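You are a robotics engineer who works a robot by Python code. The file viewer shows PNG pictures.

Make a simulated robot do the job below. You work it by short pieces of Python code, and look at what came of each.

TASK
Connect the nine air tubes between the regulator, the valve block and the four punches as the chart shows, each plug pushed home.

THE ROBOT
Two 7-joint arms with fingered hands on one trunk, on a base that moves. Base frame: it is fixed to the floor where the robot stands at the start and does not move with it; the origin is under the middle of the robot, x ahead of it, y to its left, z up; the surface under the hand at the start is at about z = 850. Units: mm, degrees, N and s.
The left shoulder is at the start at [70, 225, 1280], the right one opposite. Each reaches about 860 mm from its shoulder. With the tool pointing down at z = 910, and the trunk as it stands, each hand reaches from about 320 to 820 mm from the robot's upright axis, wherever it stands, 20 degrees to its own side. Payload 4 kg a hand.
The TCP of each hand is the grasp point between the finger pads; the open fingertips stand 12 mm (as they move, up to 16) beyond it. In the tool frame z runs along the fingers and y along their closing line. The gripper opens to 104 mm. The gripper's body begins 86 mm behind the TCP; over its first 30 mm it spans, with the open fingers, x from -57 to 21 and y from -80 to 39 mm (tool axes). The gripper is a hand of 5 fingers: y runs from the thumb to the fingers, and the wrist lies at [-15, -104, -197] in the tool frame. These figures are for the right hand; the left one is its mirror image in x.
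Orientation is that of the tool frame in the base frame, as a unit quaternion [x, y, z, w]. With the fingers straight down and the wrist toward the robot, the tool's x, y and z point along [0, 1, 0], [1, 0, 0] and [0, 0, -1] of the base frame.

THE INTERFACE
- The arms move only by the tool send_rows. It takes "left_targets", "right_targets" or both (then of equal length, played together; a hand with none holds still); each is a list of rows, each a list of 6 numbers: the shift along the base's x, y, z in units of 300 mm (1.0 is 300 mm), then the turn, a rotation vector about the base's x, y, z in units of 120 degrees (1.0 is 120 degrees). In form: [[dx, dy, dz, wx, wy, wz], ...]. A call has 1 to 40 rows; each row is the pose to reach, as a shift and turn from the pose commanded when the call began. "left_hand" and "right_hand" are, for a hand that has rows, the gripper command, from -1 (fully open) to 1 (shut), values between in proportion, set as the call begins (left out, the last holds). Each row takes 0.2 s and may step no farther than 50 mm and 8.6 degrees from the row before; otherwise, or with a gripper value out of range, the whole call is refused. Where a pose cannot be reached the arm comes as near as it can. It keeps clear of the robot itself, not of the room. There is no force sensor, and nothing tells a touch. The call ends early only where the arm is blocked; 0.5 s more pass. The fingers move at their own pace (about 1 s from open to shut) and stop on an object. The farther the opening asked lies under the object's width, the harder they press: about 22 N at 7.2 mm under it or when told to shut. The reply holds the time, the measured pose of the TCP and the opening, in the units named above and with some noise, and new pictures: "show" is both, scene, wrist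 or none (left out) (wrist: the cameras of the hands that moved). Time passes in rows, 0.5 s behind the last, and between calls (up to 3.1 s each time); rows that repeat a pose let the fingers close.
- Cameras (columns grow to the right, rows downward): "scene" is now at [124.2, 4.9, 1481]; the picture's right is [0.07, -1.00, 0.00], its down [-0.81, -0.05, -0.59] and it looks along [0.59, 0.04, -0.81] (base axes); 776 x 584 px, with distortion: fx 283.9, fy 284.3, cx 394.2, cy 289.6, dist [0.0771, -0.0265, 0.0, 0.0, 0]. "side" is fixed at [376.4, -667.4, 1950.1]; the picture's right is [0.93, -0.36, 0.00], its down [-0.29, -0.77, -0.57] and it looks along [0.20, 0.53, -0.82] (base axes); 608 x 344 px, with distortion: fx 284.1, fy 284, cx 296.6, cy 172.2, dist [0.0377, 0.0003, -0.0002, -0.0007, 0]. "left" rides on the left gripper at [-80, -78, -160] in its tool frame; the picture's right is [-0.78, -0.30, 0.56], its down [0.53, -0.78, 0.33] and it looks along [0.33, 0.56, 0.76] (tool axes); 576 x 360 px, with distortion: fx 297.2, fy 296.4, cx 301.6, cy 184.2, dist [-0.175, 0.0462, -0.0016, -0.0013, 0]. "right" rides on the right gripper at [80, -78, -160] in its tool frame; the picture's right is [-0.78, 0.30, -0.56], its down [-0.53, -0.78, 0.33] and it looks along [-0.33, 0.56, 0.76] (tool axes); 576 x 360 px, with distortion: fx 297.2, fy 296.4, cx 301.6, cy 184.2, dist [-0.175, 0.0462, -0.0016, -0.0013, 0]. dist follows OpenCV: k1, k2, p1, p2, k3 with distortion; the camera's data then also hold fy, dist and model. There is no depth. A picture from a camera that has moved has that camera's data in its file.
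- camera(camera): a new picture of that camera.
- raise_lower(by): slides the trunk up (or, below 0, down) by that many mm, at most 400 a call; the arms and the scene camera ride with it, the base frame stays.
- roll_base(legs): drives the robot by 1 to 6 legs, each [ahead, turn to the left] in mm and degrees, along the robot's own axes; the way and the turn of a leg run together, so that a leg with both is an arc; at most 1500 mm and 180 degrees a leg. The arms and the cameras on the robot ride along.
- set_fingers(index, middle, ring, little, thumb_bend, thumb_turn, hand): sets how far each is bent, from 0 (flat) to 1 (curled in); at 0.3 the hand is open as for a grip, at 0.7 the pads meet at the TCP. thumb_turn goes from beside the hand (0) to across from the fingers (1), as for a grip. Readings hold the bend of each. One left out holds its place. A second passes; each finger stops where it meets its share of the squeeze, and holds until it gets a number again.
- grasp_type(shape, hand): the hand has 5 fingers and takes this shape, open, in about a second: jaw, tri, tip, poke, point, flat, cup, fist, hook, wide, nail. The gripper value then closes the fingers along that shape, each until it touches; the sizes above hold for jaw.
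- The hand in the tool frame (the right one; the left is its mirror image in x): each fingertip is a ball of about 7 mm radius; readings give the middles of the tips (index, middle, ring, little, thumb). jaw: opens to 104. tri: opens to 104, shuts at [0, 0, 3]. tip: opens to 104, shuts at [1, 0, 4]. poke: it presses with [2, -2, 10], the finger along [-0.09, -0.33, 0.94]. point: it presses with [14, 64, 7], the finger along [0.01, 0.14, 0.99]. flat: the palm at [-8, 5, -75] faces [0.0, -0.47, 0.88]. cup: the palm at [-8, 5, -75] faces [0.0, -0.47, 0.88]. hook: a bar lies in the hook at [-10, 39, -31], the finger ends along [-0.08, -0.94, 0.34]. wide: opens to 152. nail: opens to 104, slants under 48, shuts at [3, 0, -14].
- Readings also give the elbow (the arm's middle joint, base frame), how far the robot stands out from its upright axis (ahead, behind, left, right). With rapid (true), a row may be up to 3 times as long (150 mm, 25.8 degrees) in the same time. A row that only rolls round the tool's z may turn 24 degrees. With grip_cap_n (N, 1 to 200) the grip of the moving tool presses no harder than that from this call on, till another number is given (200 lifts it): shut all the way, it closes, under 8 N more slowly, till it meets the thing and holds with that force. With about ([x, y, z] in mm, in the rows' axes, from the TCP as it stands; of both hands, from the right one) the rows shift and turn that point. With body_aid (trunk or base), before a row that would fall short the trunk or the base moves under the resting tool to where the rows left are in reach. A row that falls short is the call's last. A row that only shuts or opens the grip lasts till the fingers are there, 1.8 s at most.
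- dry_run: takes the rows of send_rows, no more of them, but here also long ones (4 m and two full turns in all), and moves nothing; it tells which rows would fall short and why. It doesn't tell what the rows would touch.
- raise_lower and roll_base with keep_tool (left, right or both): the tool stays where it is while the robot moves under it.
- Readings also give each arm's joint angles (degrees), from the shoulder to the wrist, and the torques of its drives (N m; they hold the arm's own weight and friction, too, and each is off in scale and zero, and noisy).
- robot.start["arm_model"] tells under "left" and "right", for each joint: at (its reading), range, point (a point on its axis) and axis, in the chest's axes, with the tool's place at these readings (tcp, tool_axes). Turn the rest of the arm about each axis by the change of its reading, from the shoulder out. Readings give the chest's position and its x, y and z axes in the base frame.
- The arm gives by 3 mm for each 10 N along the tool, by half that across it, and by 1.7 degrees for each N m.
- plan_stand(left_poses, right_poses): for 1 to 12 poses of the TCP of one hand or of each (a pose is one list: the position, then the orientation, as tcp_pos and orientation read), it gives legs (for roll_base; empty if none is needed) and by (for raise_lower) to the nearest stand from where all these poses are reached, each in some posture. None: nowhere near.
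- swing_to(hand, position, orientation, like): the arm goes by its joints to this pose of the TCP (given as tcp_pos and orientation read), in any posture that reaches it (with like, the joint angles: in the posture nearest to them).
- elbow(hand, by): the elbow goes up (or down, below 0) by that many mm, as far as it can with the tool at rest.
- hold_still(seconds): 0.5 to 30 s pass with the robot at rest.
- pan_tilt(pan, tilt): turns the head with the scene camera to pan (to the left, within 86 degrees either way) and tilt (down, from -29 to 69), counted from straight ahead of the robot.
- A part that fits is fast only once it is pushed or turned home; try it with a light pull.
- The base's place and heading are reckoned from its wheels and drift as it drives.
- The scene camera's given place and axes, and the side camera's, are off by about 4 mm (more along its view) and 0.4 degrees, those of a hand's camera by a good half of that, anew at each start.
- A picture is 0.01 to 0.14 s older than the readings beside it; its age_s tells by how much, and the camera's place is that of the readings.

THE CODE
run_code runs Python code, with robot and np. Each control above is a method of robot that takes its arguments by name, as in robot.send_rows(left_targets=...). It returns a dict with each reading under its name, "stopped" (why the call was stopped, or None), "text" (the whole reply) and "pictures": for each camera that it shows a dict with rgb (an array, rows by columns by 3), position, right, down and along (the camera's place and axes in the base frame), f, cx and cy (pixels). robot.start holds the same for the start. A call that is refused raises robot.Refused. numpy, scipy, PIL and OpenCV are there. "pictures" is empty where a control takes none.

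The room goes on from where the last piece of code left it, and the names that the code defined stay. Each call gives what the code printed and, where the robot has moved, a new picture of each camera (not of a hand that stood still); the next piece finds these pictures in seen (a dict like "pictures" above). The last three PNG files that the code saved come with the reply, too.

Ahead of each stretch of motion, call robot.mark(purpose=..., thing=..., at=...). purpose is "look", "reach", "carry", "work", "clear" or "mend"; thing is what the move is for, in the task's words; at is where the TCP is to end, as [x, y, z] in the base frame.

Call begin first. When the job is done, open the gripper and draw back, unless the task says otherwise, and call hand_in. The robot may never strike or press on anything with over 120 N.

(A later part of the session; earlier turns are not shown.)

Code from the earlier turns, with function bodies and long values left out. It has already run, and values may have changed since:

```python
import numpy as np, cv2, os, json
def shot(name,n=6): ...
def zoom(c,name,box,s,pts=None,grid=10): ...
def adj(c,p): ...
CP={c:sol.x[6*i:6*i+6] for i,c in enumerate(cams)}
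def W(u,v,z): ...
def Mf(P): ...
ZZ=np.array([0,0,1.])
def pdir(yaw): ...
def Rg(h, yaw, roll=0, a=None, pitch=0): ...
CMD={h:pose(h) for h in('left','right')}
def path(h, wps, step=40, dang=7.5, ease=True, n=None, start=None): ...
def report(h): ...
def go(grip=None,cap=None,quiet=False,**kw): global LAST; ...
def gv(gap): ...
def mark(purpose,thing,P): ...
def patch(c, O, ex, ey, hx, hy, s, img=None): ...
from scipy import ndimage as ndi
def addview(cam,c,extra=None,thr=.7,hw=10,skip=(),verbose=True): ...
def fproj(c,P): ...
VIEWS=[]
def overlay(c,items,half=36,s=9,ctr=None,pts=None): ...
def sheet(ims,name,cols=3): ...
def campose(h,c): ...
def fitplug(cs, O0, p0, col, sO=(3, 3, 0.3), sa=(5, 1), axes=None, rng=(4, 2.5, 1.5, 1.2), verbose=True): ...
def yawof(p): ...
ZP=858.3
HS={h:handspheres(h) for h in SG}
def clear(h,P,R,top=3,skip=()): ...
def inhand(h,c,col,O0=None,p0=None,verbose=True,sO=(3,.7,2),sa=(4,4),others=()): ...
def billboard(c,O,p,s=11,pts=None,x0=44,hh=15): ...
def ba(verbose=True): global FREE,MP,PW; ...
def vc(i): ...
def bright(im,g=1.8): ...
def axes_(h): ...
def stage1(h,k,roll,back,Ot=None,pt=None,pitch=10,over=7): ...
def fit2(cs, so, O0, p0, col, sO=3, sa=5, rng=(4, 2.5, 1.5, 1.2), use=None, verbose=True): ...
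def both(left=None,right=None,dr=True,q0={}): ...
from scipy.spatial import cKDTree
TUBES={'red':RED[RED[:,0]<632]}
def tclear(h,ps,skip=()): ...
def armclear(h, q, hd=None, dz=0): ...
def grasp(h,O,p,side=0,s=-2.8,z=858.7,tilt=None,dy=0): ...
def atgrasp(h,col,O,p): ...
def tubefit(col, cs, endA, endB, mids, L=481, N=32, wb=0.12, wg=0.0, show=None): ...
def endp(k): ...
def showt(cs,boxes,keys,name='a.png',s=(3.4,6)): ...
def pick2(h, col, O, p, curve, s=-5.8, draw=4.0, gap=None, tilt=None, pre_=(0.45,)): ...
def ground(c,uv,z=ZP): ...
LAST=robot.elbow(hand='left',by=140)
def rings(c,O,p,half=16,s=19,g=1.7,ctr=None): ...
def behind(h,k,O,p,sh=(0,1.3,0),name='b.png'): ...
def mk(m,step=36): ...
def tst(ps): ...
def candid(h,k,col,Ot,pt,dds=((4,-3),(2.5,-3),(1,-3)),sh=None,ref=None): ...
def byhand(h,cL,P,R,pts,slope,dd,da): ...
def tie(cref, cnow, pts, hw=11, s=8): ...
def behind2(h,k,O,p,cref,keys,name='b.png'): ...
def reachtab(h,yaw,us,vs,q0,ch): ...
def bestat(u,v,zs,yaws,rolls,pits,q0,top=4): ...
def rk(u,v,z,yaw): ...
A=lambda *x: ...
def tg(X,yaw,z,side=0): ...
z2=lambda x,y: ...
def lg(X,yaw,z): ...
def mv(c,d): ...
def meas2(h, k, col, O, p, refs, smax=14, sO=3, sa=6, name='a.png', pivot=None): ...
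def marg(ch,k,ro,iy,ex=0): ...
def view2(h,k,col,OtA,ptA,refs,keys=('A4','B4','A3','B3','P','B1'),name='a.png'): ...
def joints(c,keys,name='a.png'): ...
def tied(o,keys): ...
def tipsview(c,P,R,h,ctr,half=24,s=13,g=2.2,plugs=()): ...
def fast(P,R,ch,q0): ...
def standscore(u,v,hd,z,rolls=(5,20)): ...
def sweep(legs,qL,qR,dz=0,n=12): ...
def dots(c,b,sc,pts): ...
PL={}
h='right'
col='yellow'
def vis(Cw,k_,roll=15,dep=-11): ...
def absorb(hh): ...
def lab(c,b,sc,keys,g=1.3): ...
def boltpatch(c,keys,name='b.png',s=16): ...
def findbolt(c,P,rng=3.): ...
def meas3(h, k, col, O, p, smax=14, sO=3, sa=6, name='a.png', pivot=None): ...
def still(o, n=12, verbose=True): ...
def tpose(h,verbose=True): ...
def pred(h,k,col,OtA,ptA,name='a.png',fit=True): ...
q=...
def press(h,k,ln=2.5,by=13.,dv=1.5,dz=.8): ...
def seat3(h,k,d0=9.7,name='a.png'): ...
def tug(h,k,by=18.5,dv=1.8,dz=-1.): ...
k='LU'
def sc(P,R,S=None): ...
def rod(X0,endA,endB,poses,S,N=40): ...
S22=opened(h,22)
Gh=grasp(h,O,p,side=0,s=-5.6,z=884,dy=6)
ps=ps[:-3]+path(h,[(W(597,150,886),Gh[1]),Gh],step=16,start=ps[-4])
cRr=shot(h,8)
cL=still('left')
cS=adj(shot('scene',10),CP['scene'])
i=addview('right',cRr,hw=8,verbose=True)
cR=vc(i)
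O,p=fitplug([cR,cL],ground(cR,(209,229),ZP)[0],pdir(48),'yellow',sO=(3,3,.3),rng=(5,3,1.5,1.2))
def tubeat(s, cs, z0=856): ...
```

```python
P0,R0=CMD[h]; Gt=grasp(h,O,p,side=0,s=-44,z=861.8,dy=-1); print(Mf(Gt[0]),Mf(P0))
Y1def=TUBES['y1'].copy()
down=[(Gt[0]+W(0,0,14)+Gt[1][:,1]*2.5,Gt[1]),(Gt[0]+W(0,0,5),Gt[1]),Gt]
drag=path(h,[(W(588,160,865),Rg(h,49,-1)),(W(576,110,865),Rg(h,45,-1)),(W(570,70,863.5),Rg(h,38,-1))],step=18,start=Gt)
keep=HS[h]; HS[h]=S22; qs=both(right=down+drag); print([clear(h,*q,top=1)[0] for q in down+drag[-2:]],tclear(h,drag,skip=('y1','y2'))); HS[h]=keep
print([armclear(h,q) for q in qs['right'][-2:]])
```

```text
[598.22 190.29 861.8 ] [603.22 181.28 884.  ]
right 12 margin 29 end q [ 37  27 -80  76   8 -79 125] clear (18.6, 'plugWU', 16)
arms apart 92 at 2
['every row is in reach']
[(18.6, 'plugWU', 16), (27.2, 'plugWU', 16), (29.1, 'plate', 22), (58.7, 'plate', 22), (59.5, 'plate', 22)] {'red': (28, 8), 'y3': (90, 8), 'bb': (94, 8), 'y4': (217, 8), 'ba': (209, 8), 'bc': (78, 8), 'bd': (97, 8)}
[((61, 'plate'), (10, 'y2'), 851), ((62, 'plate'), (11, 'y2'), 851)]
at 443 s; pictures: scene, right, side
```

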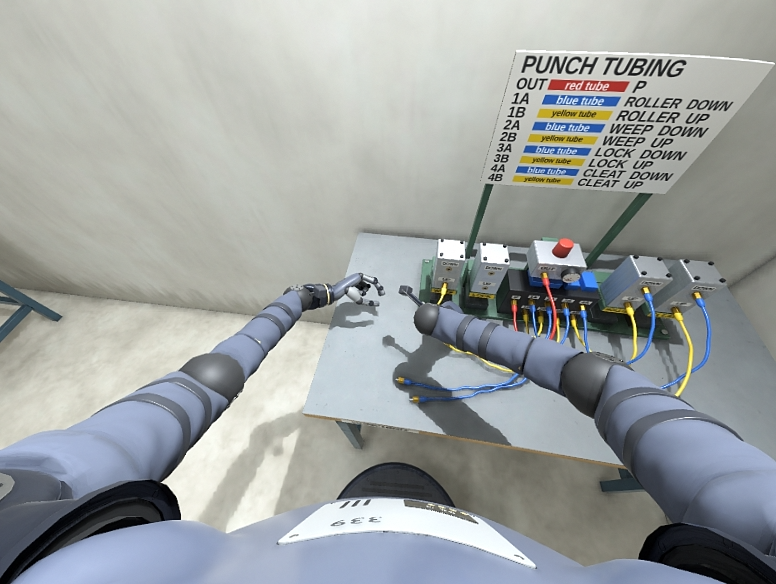

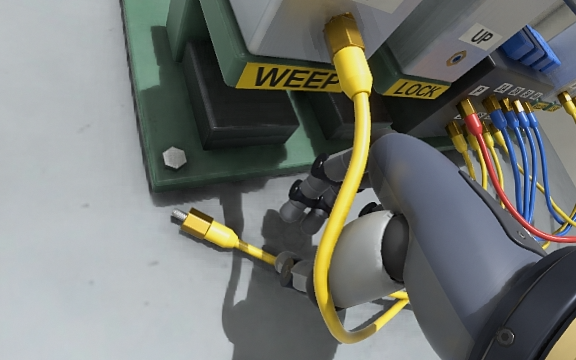

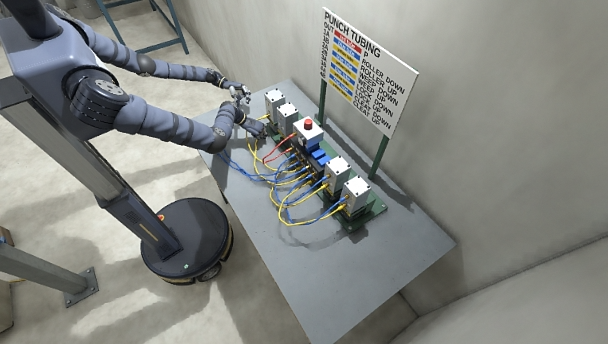

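```python
mark('mend','yellow tube: LOCK UP',Gt[0]); go(right=down); c0=shot(h,3)
go(right=[Gt]*2,grip=gv(2.5)); print(LAST[h+'_bend'],LAST[h+'_fingertips']); c1=shot(h,4); cL=still('left',verbose=False)
sheet([bright(zoom(c,None,(170,160,340,310),3.6,grid=0),1.4) for c in(c0,c1)]+[bright(zoom(cL,None,(370,180,520,310),4,grid=0),1.4)],'a.png',3)
```

```text
right: uvz [599.91 188.24 865.3 ] err [ 1.69 -2.05  3.5 ] rot [ 0.85  0.2  -0.19] gap 22.5 q [41, 11, -82, 62, 8, -74, 118] chest z 1435.9
right: uvz [598.23 189.36 862.3 ] err [ 0.   -0.93  0.5 ] rot [ 0.6   0.24 -0.2 ] gap 3.2 q [41, 11, -82, 62, 7, -74, 118] chest z 1435.9
[0.68, 0.69, 1.0, 1.0, 0.69, 1.0] [[8.4, 8.7, 3.6], [-8.4, 8.2, 4.0], [-24.9, -7.6, -61.8], [-36.3, -7.4, -68.6], [0.3, -8.2, 3.4]]
at 446 s; pictures: scene, right, side, a.png
```

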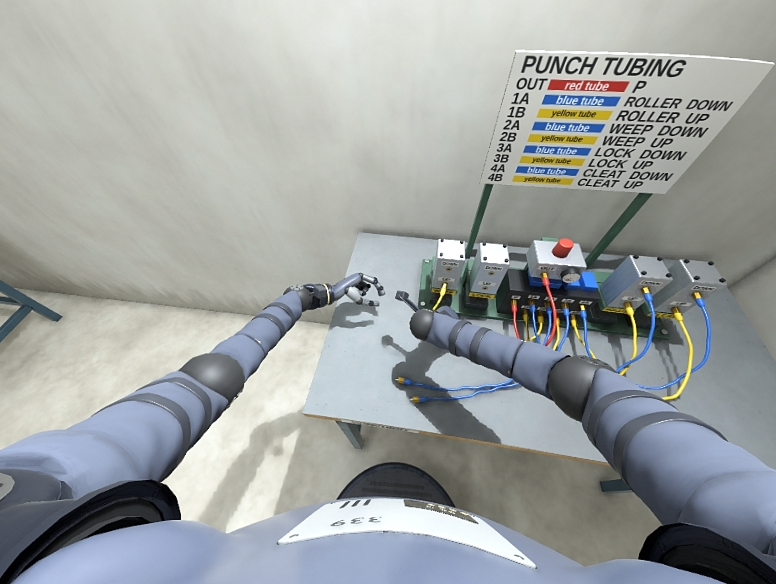

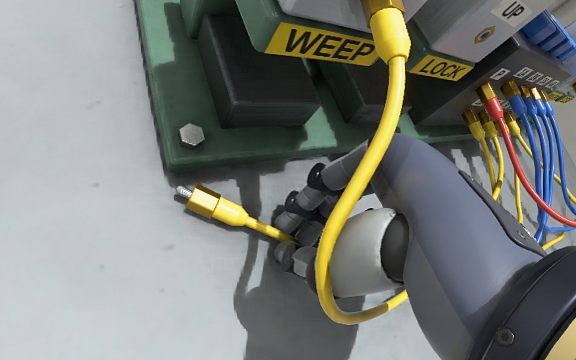

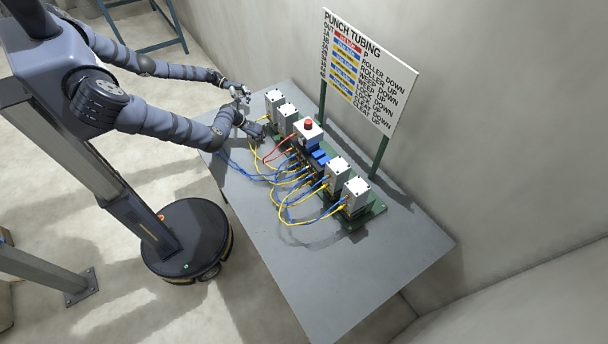

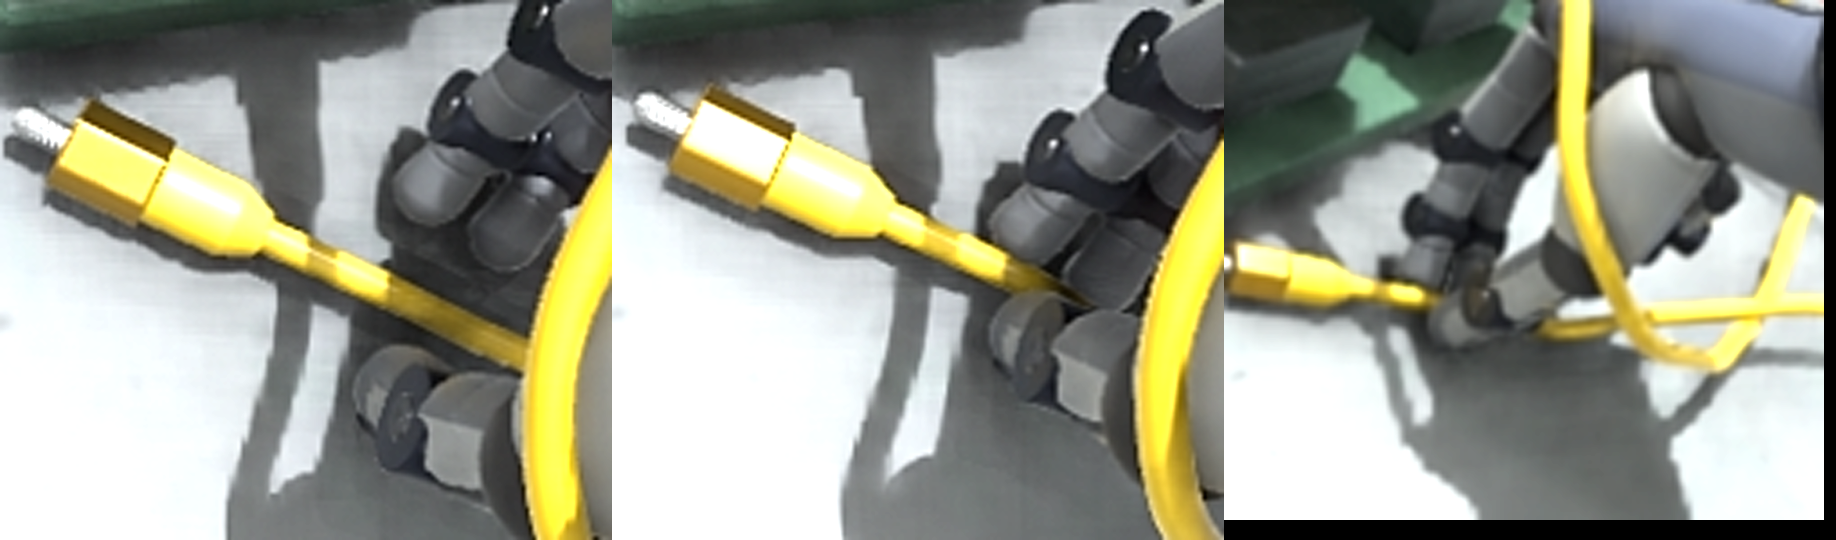

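```python
drag=path(h,[(W(588,165,861.8),Rg(h,49,-1)),(W(576,112,861.8),Rg(h,45,-1)),(W(570,70,861.8),Rg(h,38,-1))],step=18)
def brassat(c,box=(120,140,285,300)):
    x0,y0,x1,y1=box; im=c['rgb'][y0:y1,x0:x1].astype(float); m=(im[...,0]-im[...,2]>70); lab,n=ndi.label(ndi.binary_opening(m,iterations=6))
    if not n: return None
    y,x=ndi.center_of_mass(lab==np.argmax(np.bincount(lab.ravel())[1:])+1); return np.array([x+x0,y+y0])
b0=brassat(c1); mark('mend','yellow tube: LOCK UP',drag[-1][0]); go(right=drag[:2]); c2=shot(h,2); b1=brassat(c2); print(b0,b1)
if b1 is not None and np.linalg.norm(b1-b0)<16: go(right=drag[2:])
c3=shot(h,4); print(brassat(c3),LAST[h+'_fingertips'])
sheet([bright(zoom(c,None,(120,120,340,310),3.6,grid=0),1.2) for c in(c2,c3)],'a.png',2)
```

```text
right: uvz [587.64 168.35 862.8 ] err [-1.    0.93  1.  ] rot [ 0.58  0.22 -0.08] gap 3.6 q [41, 16, -83, 67, 8, -75, 119] chest z 1435.8
[229.91 215.94] [231.12 212.06]
right: uvz [569.06  70.69 862.2 ] err [-0.94  0.69  0.4 ] rot [ 0.25 -0.08  0.27] gap 1.0 q [37, 28, -80, 76, 8, -78, 125] chest z 1435.2
[220.46 203.2 ] [[7.9, 8.7, 4.8], [-8.5, 7.6, 4.1], [-24.9, -7.5, -56.5], [-35.5, -8.0, -62.9], [0.6, -9.9, 4.0]]
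at 449 s; pictures: scene, right, side, a.png
```

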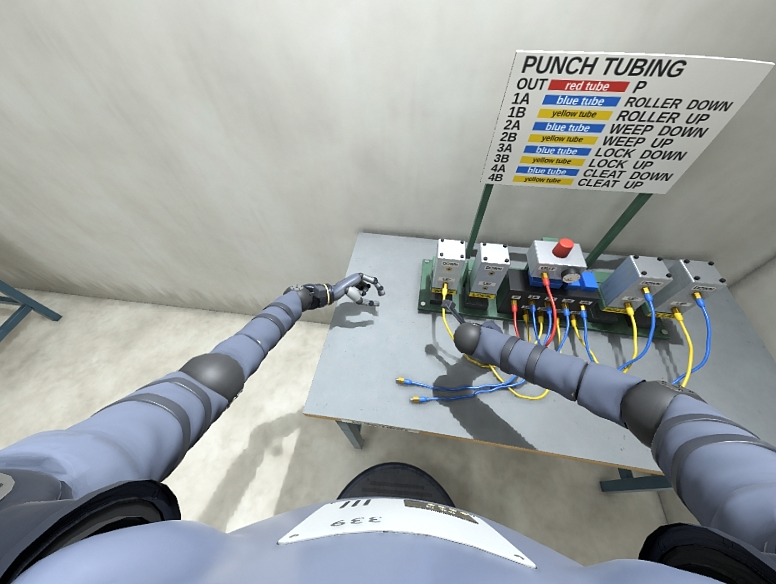

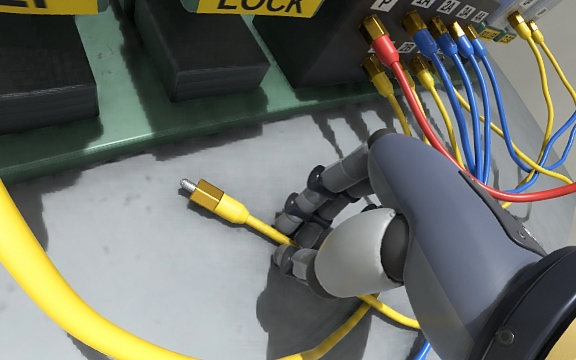

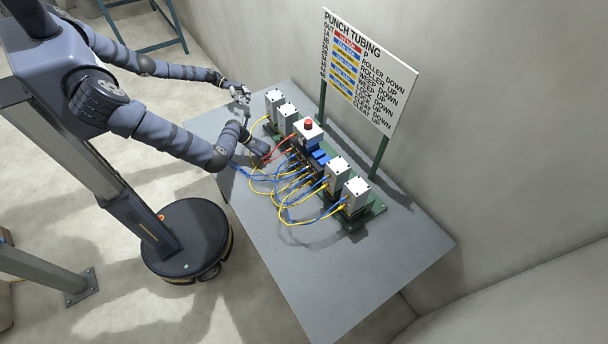

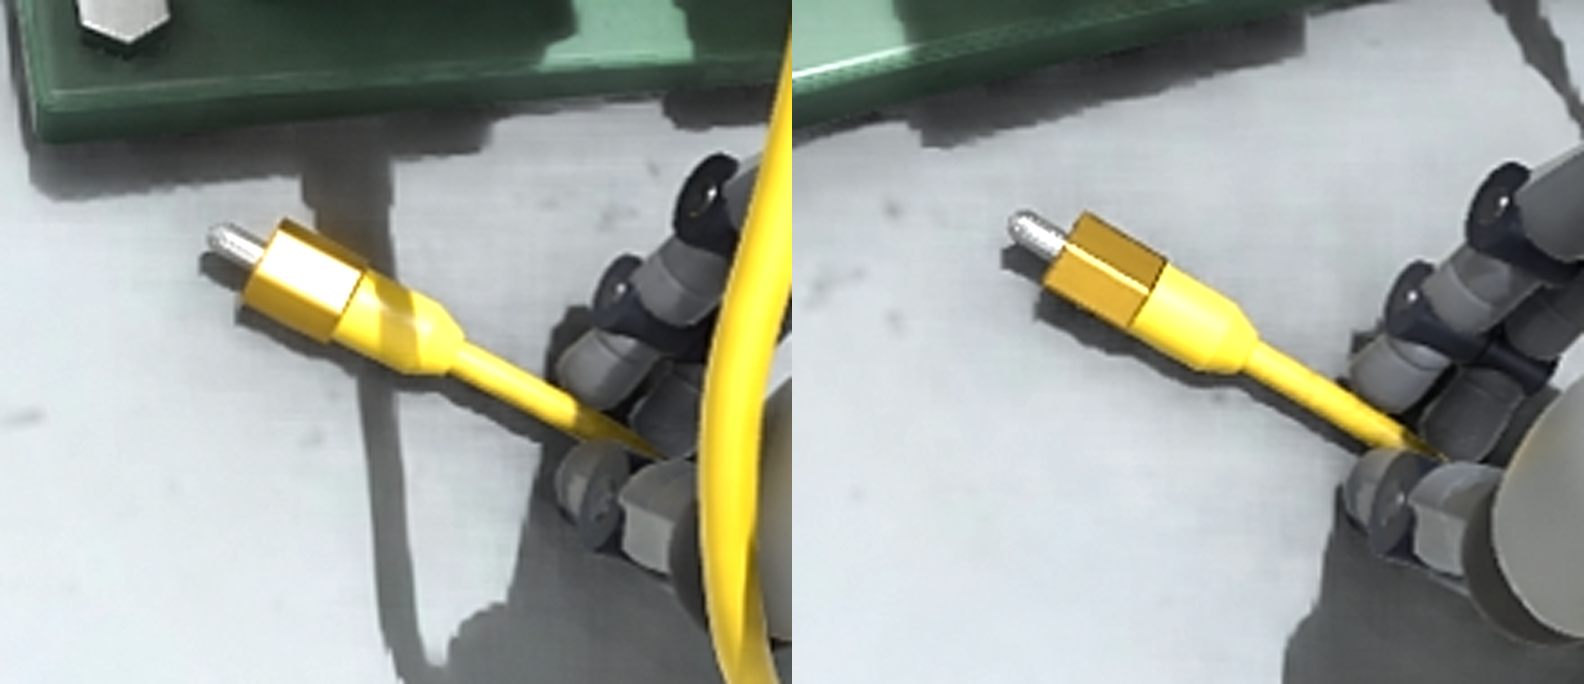

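```python
cR=adj(shot(h,8),CP[h]); cL=still('left',verbose=False); cS=adj(shot('scene',10),CP['scene'])
O,p=fitplug([cR],ground(cR,(219,202),ZP)[0],pdir(35),'yellow',sO=(3,3,.3),rng=(5,3,1.5,1.2)); PL['y2']=(O,p)
TUBES['y1']=tubefit('yellow',[cL,cR,cS],endp('B2'),endp('WU'),[(590,-96,889),(549,-72,874),(521,-34,861),(500,14,856),(496,62,868),(505,103,896),(524,140,932),(552,168,960),(595,182,978)])
print(np.round(TUBES['y1'][::7]).astype(int).tolist()); T1=cKDTree(TUBES['y1'])
showt([cR,cL],[(0,0,576,360),(380,100,576,360)],['y1'],s=(1.55,3))
for z,sd in((874,0),(861.2,-9),(861.2,-14)): print(z,np.round(sc(*grasp(h,O,p,side=sd,s=-5.6,z=z),S22),1))
```

```text
plug [610.88 101.9  858.3 ] yaw 37.5 pitch 0.0 x [ 0.37  0.34 -0.    2.49  0.04 -0.  ] sd [0.16 0.16 0.3  0.69 0.98] n [32] cost 30.5
[[638, -108, 899], [595, -85, 896], [559, -52, 886], [526, -19, 869], [505, 24, 856], [504, 72, 862], [510, 111, 891], [522, 140, 930], [556, 170, 950], [598, 183, 971]]
874 [34.1 55.1 32.3 10.2 54. ]
861.2 [19.9 58.5 31.6 -2.6 54. ]
861.2 [18.9 62.7 34.5 -2.6 54. ]
at 449 s; pictures: a.png
```

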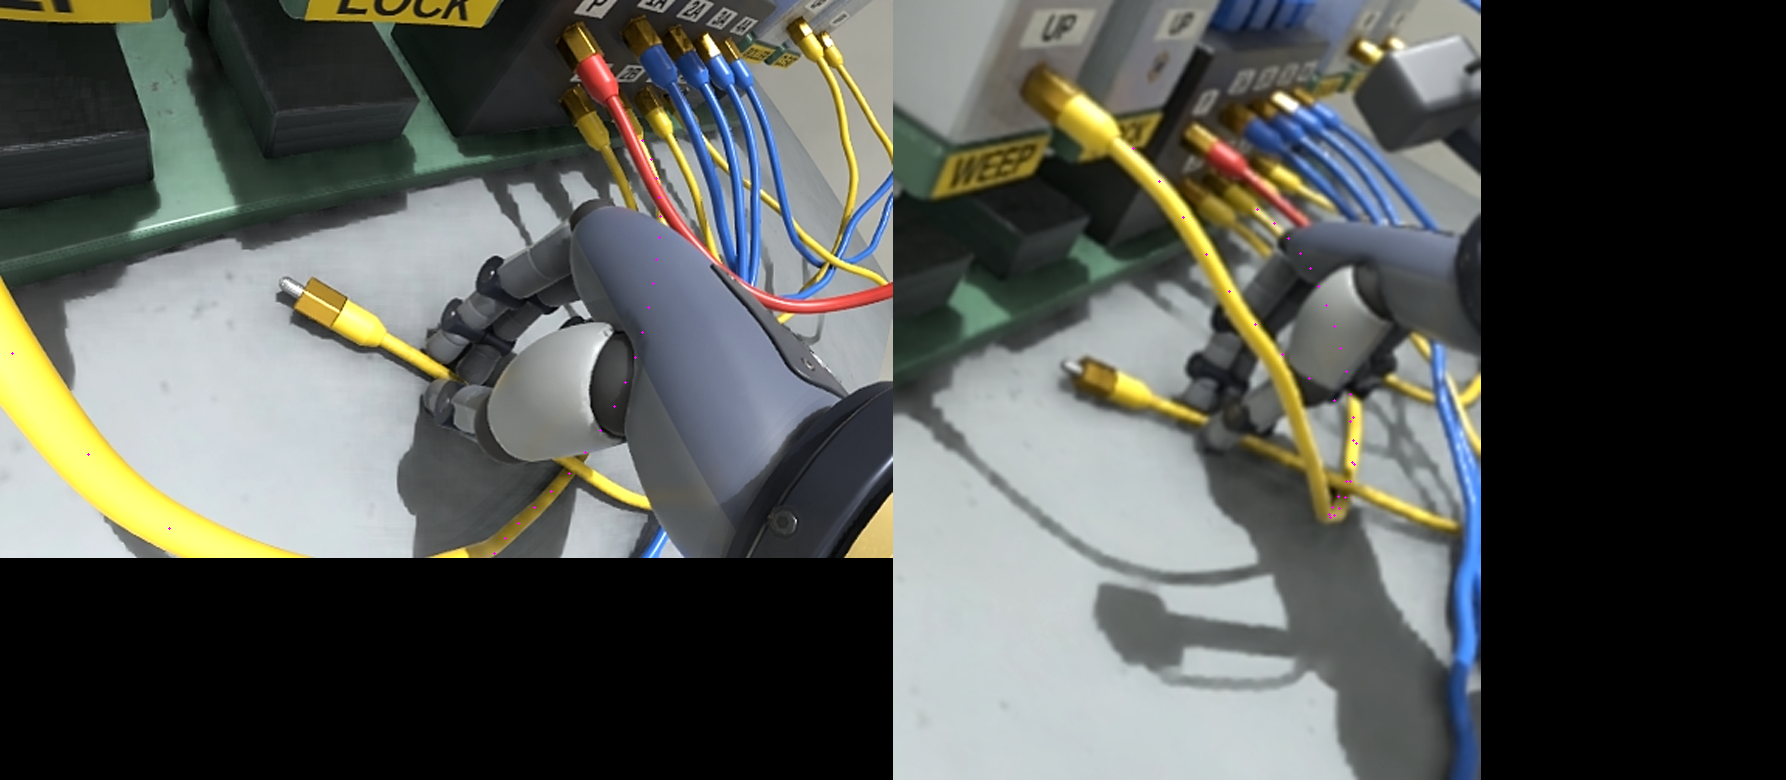

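```python
print(report(h)); O,p=PL['y2']
P0,R0=CMD[h]; Gh=grasp(h,O,p,side=-.5,s=-5.6,z=882)
mark('mend','yellow tube: LOCK UP',grasp(h,O,p,side=-9,s=-5.6,z=861.2)[0])
go(right=[(P0+W(0,0,1),R0),(P0+W(0,0,4),R0)]+path(h,[(P0+(Gh[0]-P0)*[.3,.3,.75],R0),Gh],step=20,start=(P0+W(0,0,4),R0)),grip=gv(20))
print(LAST[h+'_fingertips']); O,p=atgrasp(h,col,O,p)
```

```text
right: uvz [569.06  70.69 862.2 ] err [-0.94  0.69  0.4 ] rot [ 0.25 -0.08  0.27] gap 1.0 q [37, 28, -80, 76, 8, -78, 125] chest z 1435.2
right: uvz [603.91  98.12 883.1 ] err [-1.61 -0.38  1.1 ] rot [ 0.16 -0.09  0.27] gap 17.9 q [41, 22, -79, 71, 11, -79, 122] chest z 1435.7
[[8.4, 17.8, 3.3], [-8.6, 17.1, 3.9], [-25.1, -7.2, -54.7], [-35.9, -8.2, -62.2], [-0.3, -17.9, 3.1]]
plug [609.69 106.1  858.3 ] yaw 32.1 in hand [ 9.78 -5.   24.86] [5.58 0.05] tips z [np.float64(881.1), np.float64(878.7), np.float64(879.8)]
at 451 s; pictures: scene, right, side, a.png
```

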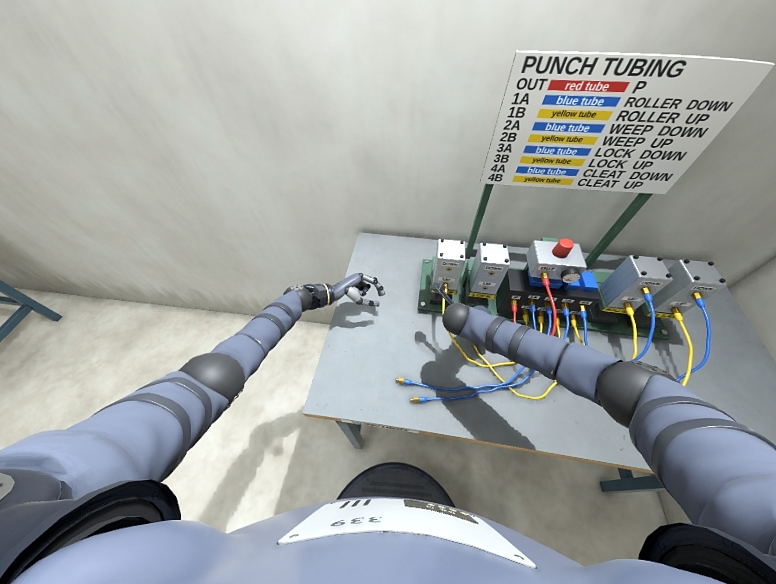

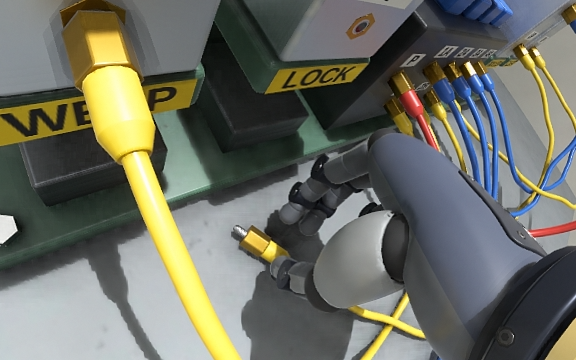

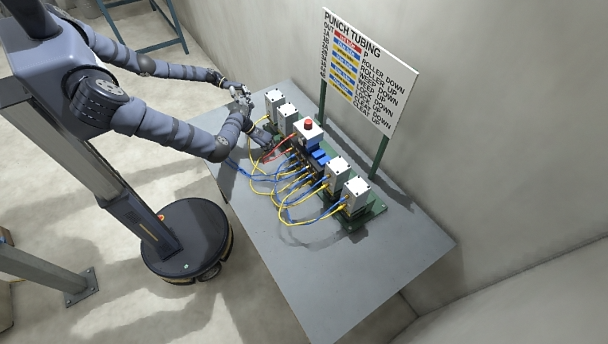

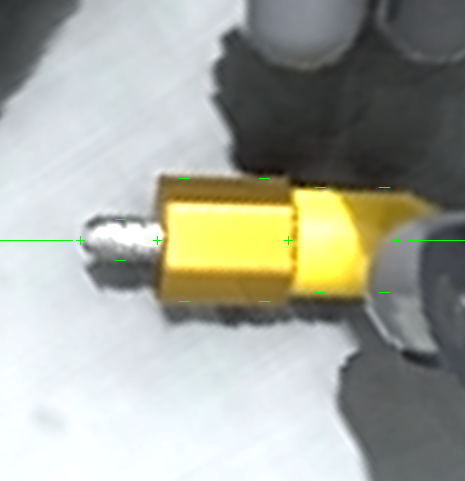

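```python
def rel(h,O):
    # the plug's place as seen from the commanded pose, which takes the reading's noise out
    P,R=campose(h,shot(h,1)); d=CMD[h][0]-P; d[2]=0; print('reading off by',Mf(-d).round(1)); return O+.7*d
O=rel(h,O)-.7*p; p=pdir(yawof(p)+1.5)
G=grasp(h,O,p,side=-9,s=-5.6,z=861.2); print(np.round(sc(*G,S22),1),clear(h,G[0]-5*G[1][:,1],G[1]))
G2,Ot,pt=pick2(h,col,O,p,[(-.5,869),(-4.5,864.5),(-8.5,861.2)],s=-5.6,draw=5.)
c=shot(h,6); Ot,pt,O,p=inhand(h,c,col,Ot,pt,sO=(3,3,.5),sa=(8,1))
```

```text
reading off by [-0.8 -2.1  0. ]
[16.4 67.1 33.5 -2.6 55. ] [(36.2, 'plate', 22), (45.7, 'plugWU', 0), (52.3, 'W', 0)]
right: uvz [597.77 108.95 863.3 ] err [-1.89 -1.87  2.1 ] rot [ 0.05 -0.29  0.18] gap 18.4 q [40, 18, -78, 65, 9, -80, 125] chest z 1436.7
right: uvz [596.2  113.54 862.7 ] err [-0.69 -1.44  1.59] rot [ 0.07 -0.41  0.23] gap 6.7 q [40, 17, -78, 64, 9, -80, 126] chest z 1436.6
[0.65, 0.66, 0.96, 0.97, 0.67, 1.0] [[9.6, 11.0, 5.8], [-9.1, 11.9, 3.5], [-25.4, -6.9, -56.4], [-35.9, -7.9, -63.0], [-0.8, -11.2, 3.2]]
plug [600.81 116.57 860.22] yaw 25.4 pitch 0.4 x [ 0.53 -0.53  0.    8.55 -0.08 -0.01] sd [0.34 0.47 0.5  2.37 1.  ] n [9] cost 14.9
right in hand (p,y,d): joint [ 5.13 -0.53  3.5 ] dir deg [ 8.45 -0.07] | index [10.15 11.    4.76] middle [-8.68 11.9   4.43] thumb [ -0.46 -11.2    3.27]
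plug [604.   118.05 860.24] yaw 23.7 pitch 0.6 x [ 3.47  0.55  0.01  1.77 -0.09  0.06] sd [0.3  0.32 0.5  1.83 1.  ] n [9] cost 13.0
right in hand (p,y,d): joint [8.6  0.03 3.51] dir deg [10.17 -0.16] | index [10.15 11.    4.76] middle [-8.68 11.9   4.43] thumb [ -0.46 -11.2    3.27]
at 453 s; pictures: scene, right, side, a.png
```

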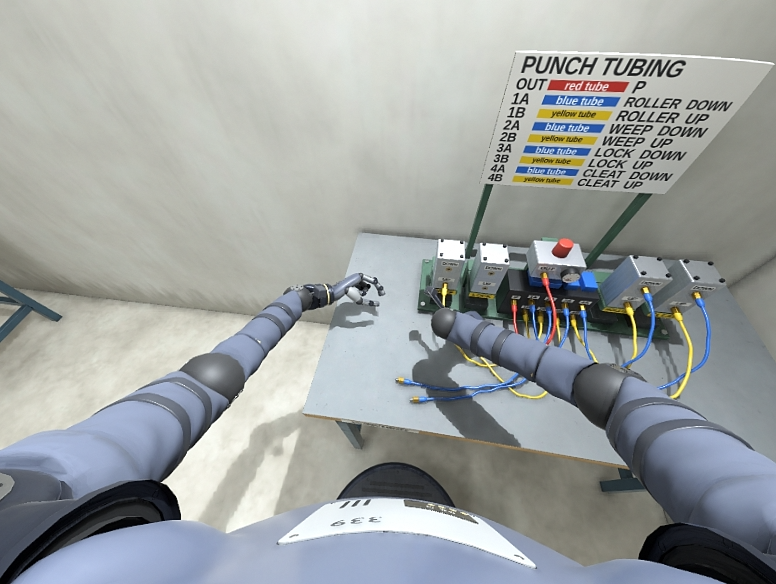

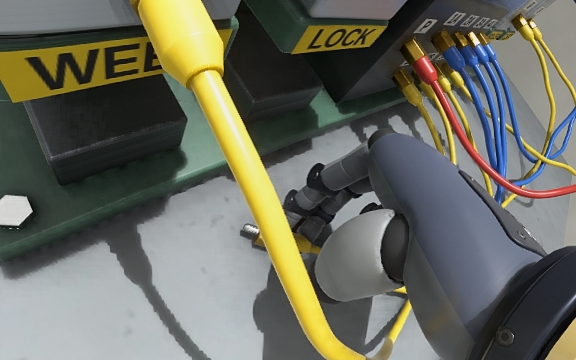

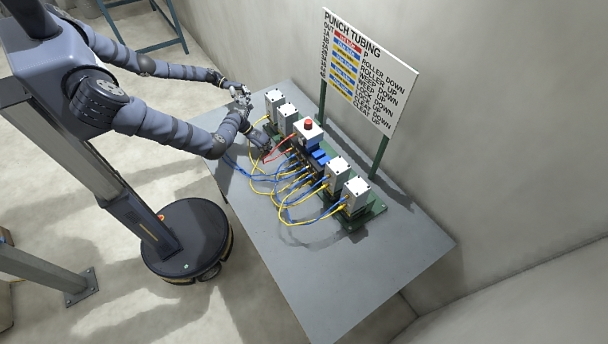

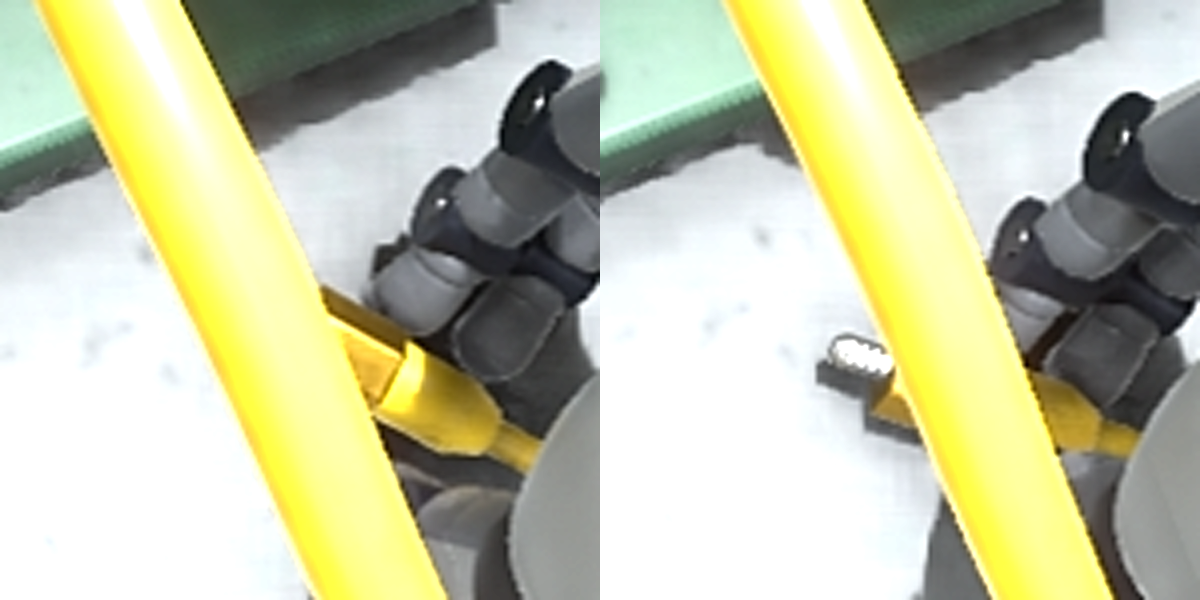

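```python
P0,R0=CMD[h]; Ot=np.array([7.2,-3,4])@axes_(h); pt=np.array([1,-.13,0])@axes_(h); pt/=np.linalg.norm(pt)
ps=[(P0+W(0,-.5,5),R0),(P0+W(-1,-5,13),R0),(P0+W(-3,-15,20),R0),(P0+W(-4,-22,23),R0)]
mark('carry','yellow tube: LOCK UP',stage1(h,k,15,18,Ot,pt,3)[0]); go(right=ps)
def inhand2(h,col,Ot,pt,name='a.png'):
    o='left' if h=='right' else 'right'; cr=shot(h,8); c0=adj(cr,CP[h]); cL=still(o,verbose=False); P,R=campose(h,cr)
    Ot,pt,O,p=inhand(h,cr,col,Ot,pt,sO=(3,3,1.5),sa=(6,3))
    O3,p3,Os=fit2([c0,cL],[.3,1.2],O,p,col,2,4,(4,2.5,1.5,1.2),[lambda s:s<29,lambda s:s<26],verbose=False)
    print('two cameras',(axes_(h)@R.T@(Os[0]-P)).round(1),np.degrees(axes_(h)@R.T@p3)[1:].round(1),'shift of other',Mf(Os[1]-Os[0]).round(1))
    sheet([bright(overlay(c0,[(Os[0],p3)],half=50,s=6),1.3),bright(overlay(cL,[(Os[1],p3)],half=30,s=10),1.3),bright(overlay(cL,[],half=30,s=10,ctr=O3),1.3)],name,3)
    return R.T@(Os[0]-P),R.T@p3
Ot,pt=inhand2(h,col,Ot,pt)
```

```text
right: uvz [591.14  91.62 883.9 ] err [-1.74 -1.36 -0.21] rot [ 0.28 -0.25  0.24] gap 4.6 q [40, 23, -78, 73, 11, -83, 125] chest z 1435.0
plug [596.45  98.36 881.55] yaw 48.4 pitch 0.0 x [ 0.53 -0.27 -0.3  -7.28 -0.11  0.11] sd [0.33 0.55 1.29 0.89 1.88] n [29] cost 20.9
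right in hand (p,y,d): joint [ 7.73 -3.27  3.7 ] dir deg [-14.32  -0.1 ] | index [11.39 10.    3.13] middle [-8.68 11.9   4.43] thumb [ -1.45 -11.1    3.47]
two cameras [ 7.5 -2.6  5.2] [-15.8  -2.9] shift of other [-0.7 -0.3  0.4]
at 454 s; pictures: scene, right, side, a.png
```

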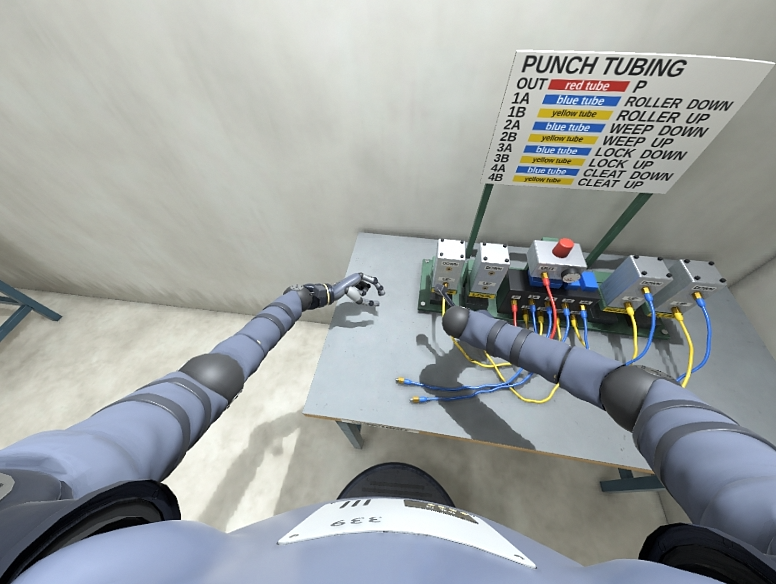

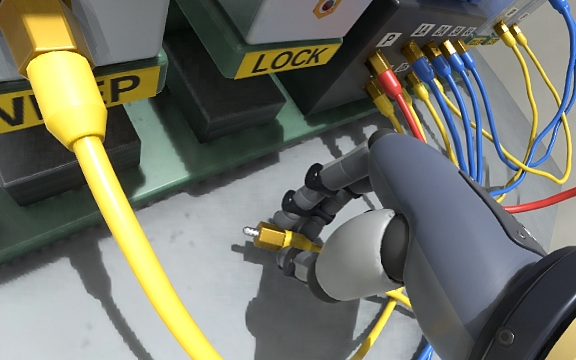

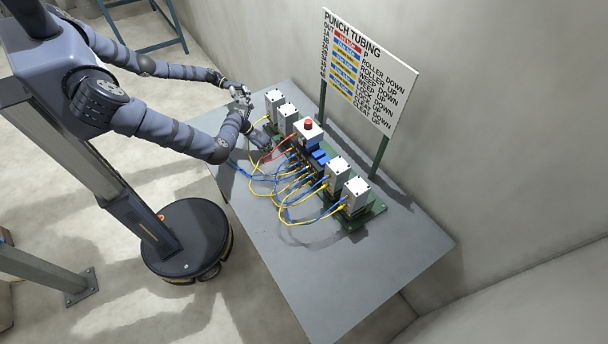

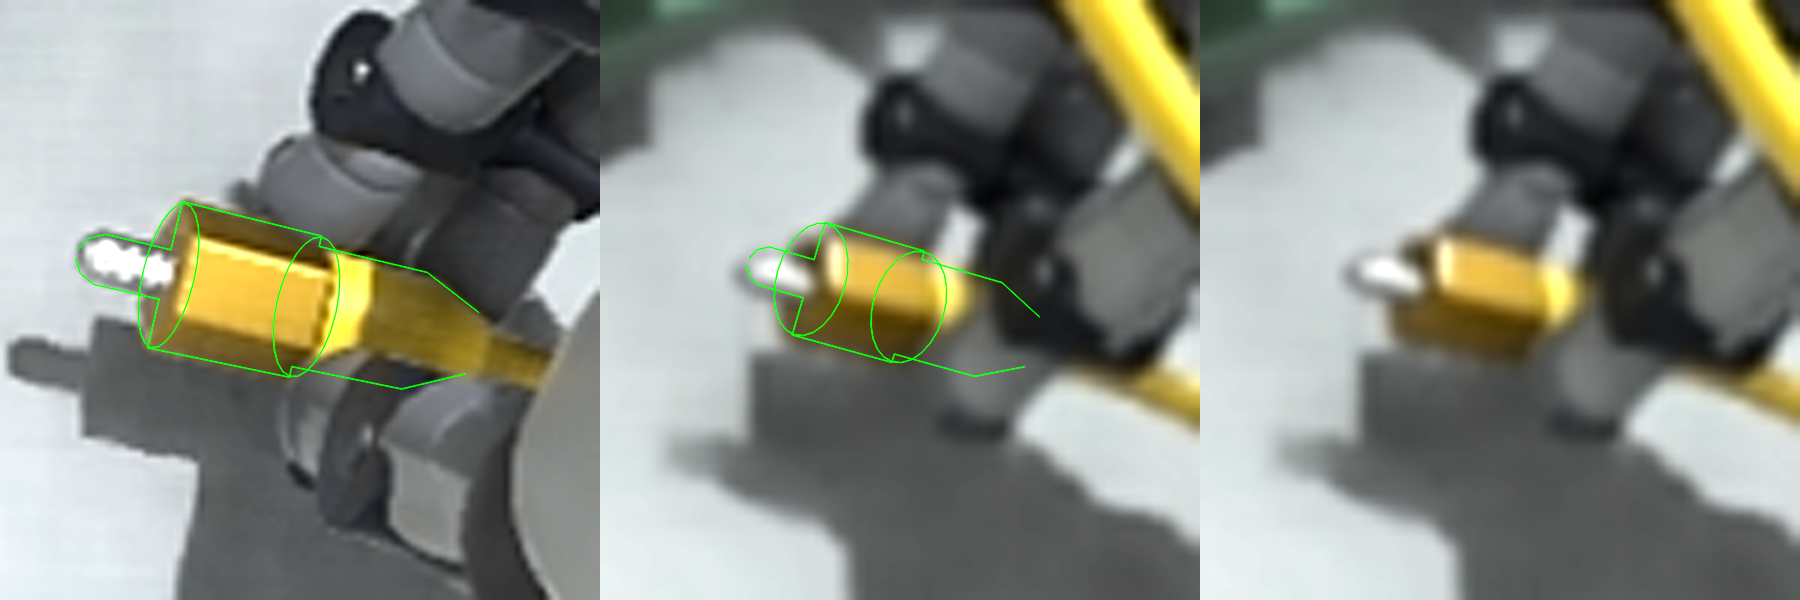

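```python
import os,glob
fs=sorted(glob.glob('/workdir/runs/start0/**/*',recursive=True),key=os.path.getmtime); print(len(fs),fs[-14:],os.getcwd())
print(LAST['text'][LAST['text'].find('right_tcp_pos'):][:500])
```

```text
11262 ['/workdir/runs/start0/pics/1297_left.json', '/workdir/runs/start0/pics/3764_right.json', '/workdir/runs/start0/pics/5024_right.json', '/workdir/runs/start0/pics/238_right.png', '/workdir/runs/start0/pics/793_scene.json', '/workdir/runs/start0/pics/2812_left.json', '/workdir/runs/start0/pics/1345_left.json', '/workdir/runs/start0/pics/2135_left.png', '/workdir/runs/start0/pics/5511_left.png', '/workdir/runs/start0/printed.txt', '/workdir/runs/start0/c.png', '/workdir/runs/start0/b.png', '/workdir/runs/start0/a.png', '/workdir/runs/start0/pics'] /workdir/runs/start0
right_tcp_pos: [553.5, 226.9, 883.9]
right_orientation: [0.914, 0.401, 0.054, -0.015]
right_finger_gap: 4.6
right_shape: tri
right_bend: [0.66, 0.66, 1.0, 1.0, 0.68, 1.0]
right_fingertips: [[11.0, 10.0, 4.3], [-9.1, 11.9, 3.5], [-25.5, -5.1, -64.7], [-37.1, -6.9, -70.0], [-1.8, -11.1, 3.3]]
right_joint angles: [40.3, 23.0, -78.5, 73.3, 10.9, -83.0, 125.4]
right_joint torques: [13.56, -0.81, 3.65, 3.12, -0.48, -0.26, 0.06]
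right_elbow: [343.9, 12.0, 1200.2]
right joints allow a turn about the too
at 454 s; pictures: none, as the robot has not moved
```

```python
import json
from PIL import Image
js=sorted(glob.glob('/workdir/runs/start0/pics/*_right.json'),key=lambda f:int(os.path.basename(f).split('_')[0]))[-420:]
grp=[]
for f in js:
    j=json.load(open(f)); P=np.array(j['position'] if 'position' in j else j['camera']['position'])
    if not grp or np.linalg.norm(grp[-1][0]-P)>1e-6: grp.append([P,[]])
    grp[-1][1].append(f[:-5]+'.png')
for i,(P,f) in enumerate(grp): print(i,Mf(P).round(),len(f))
```

```text
0 [ 241. -222. 1022.] 2
1 [ 243. -221. 1021.] 11
2 [ 242. -220. 1021.] 11
3 [ 240. -221. 1022.] 11
4 [ 243. -222. 1020.] 18
5 [ 279. -442. 1057.] 2
6 [ 278. -442. 1057.] 1
7 [ 243. -223. 1021.] 13
8 [ 242. -221. 1021.] 11
9 [ 239. -222. 1023.] 11
10 [ 242. -223. 1022.] 11
11 [ 242. -223. 1022.] 8
12 [ 242. -223. 1022.] 13
13 [ 255.  105. 1084.] 22
14 [ 461.  395. 1048.] 15
15 [ 453.  395. 1030.] 3
16 [ 451.  396. 1030.] 7
17 [ 684.  206. 1171.] 46
18 [ 708.  207. 1171.] 21
19 [ 718.  205. 1170.] 13
20 [ 720.  207. 1172.] 7
21 [ 711.  206. 1173.] 20
22 [ 404.  351. 1052.] 16
23 [ 398.  344. 1028.] 3
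24 [ 393.  344. 1029.] 14
25 [ 686.   93. 1171.] 20
26 [ 711.   93. 1170.] 1
27 [ 711.   93. 1170.] 6
28 [ 723.   94. 1169.] 14
29 [ 585.  281. 1052.] 1
30 [ 585.  281. 1052.] 1
31 [ 585.  281. 1052.] 1
32 [ 585.  281. 1052.] 1
33 [ 583.  282. 1052.] 1
34 [ 583.  280. 1052.] 1
35 [ 583.  281. 1052.] 9
36 [ 580.  287. 1032.] 3
37 [ 580.  288. 1031.] 5
38 [ 569.  268. 1031.] 1
39 [ 569.  268. 1030.] 1
40 [ 568.  173. 1030.] 13
41 [ 604.  200. 1049.] 7
42 [ 605.  213. 1029.] 3
43 [ 602.  217. 1029.] 12
44 [ 598.  195. 1051.] 9
at 454 s; pictures: none, as the robot has not moved
```

```python
def ld(i): return dict(rgb=np.mean([np.array(Image.open(f).convert('RGB')) for f in grp[i][1][:10]],0).astype(np.uint8))
ims=[]
for i,nm in((16,'WU pick'),(17,'WU held'),(24,'LU pick'),(25,'LU slipped'),(27,'LU mouth'),(44,'now')):
    im=cv2.resize(ld(i)['rgb'][175:290,236:336],None,fx=6,fy=6,interpolation=cv2.INTER_CUBIC); im=(255*(im/255.)**.6).astype(np.uint8)
    for x in range(0,600,60):
        for y in range(0,690,60): cv2.circle(im,(x,y),1,(255,0,0),-1)
    cv2.putText(im,nm,(5,25),0,.8,(255,0,255),2); ims.append(im)
sheet(ims,'a.png',3)
```

```text
at 454 s; pictures: a.png
```

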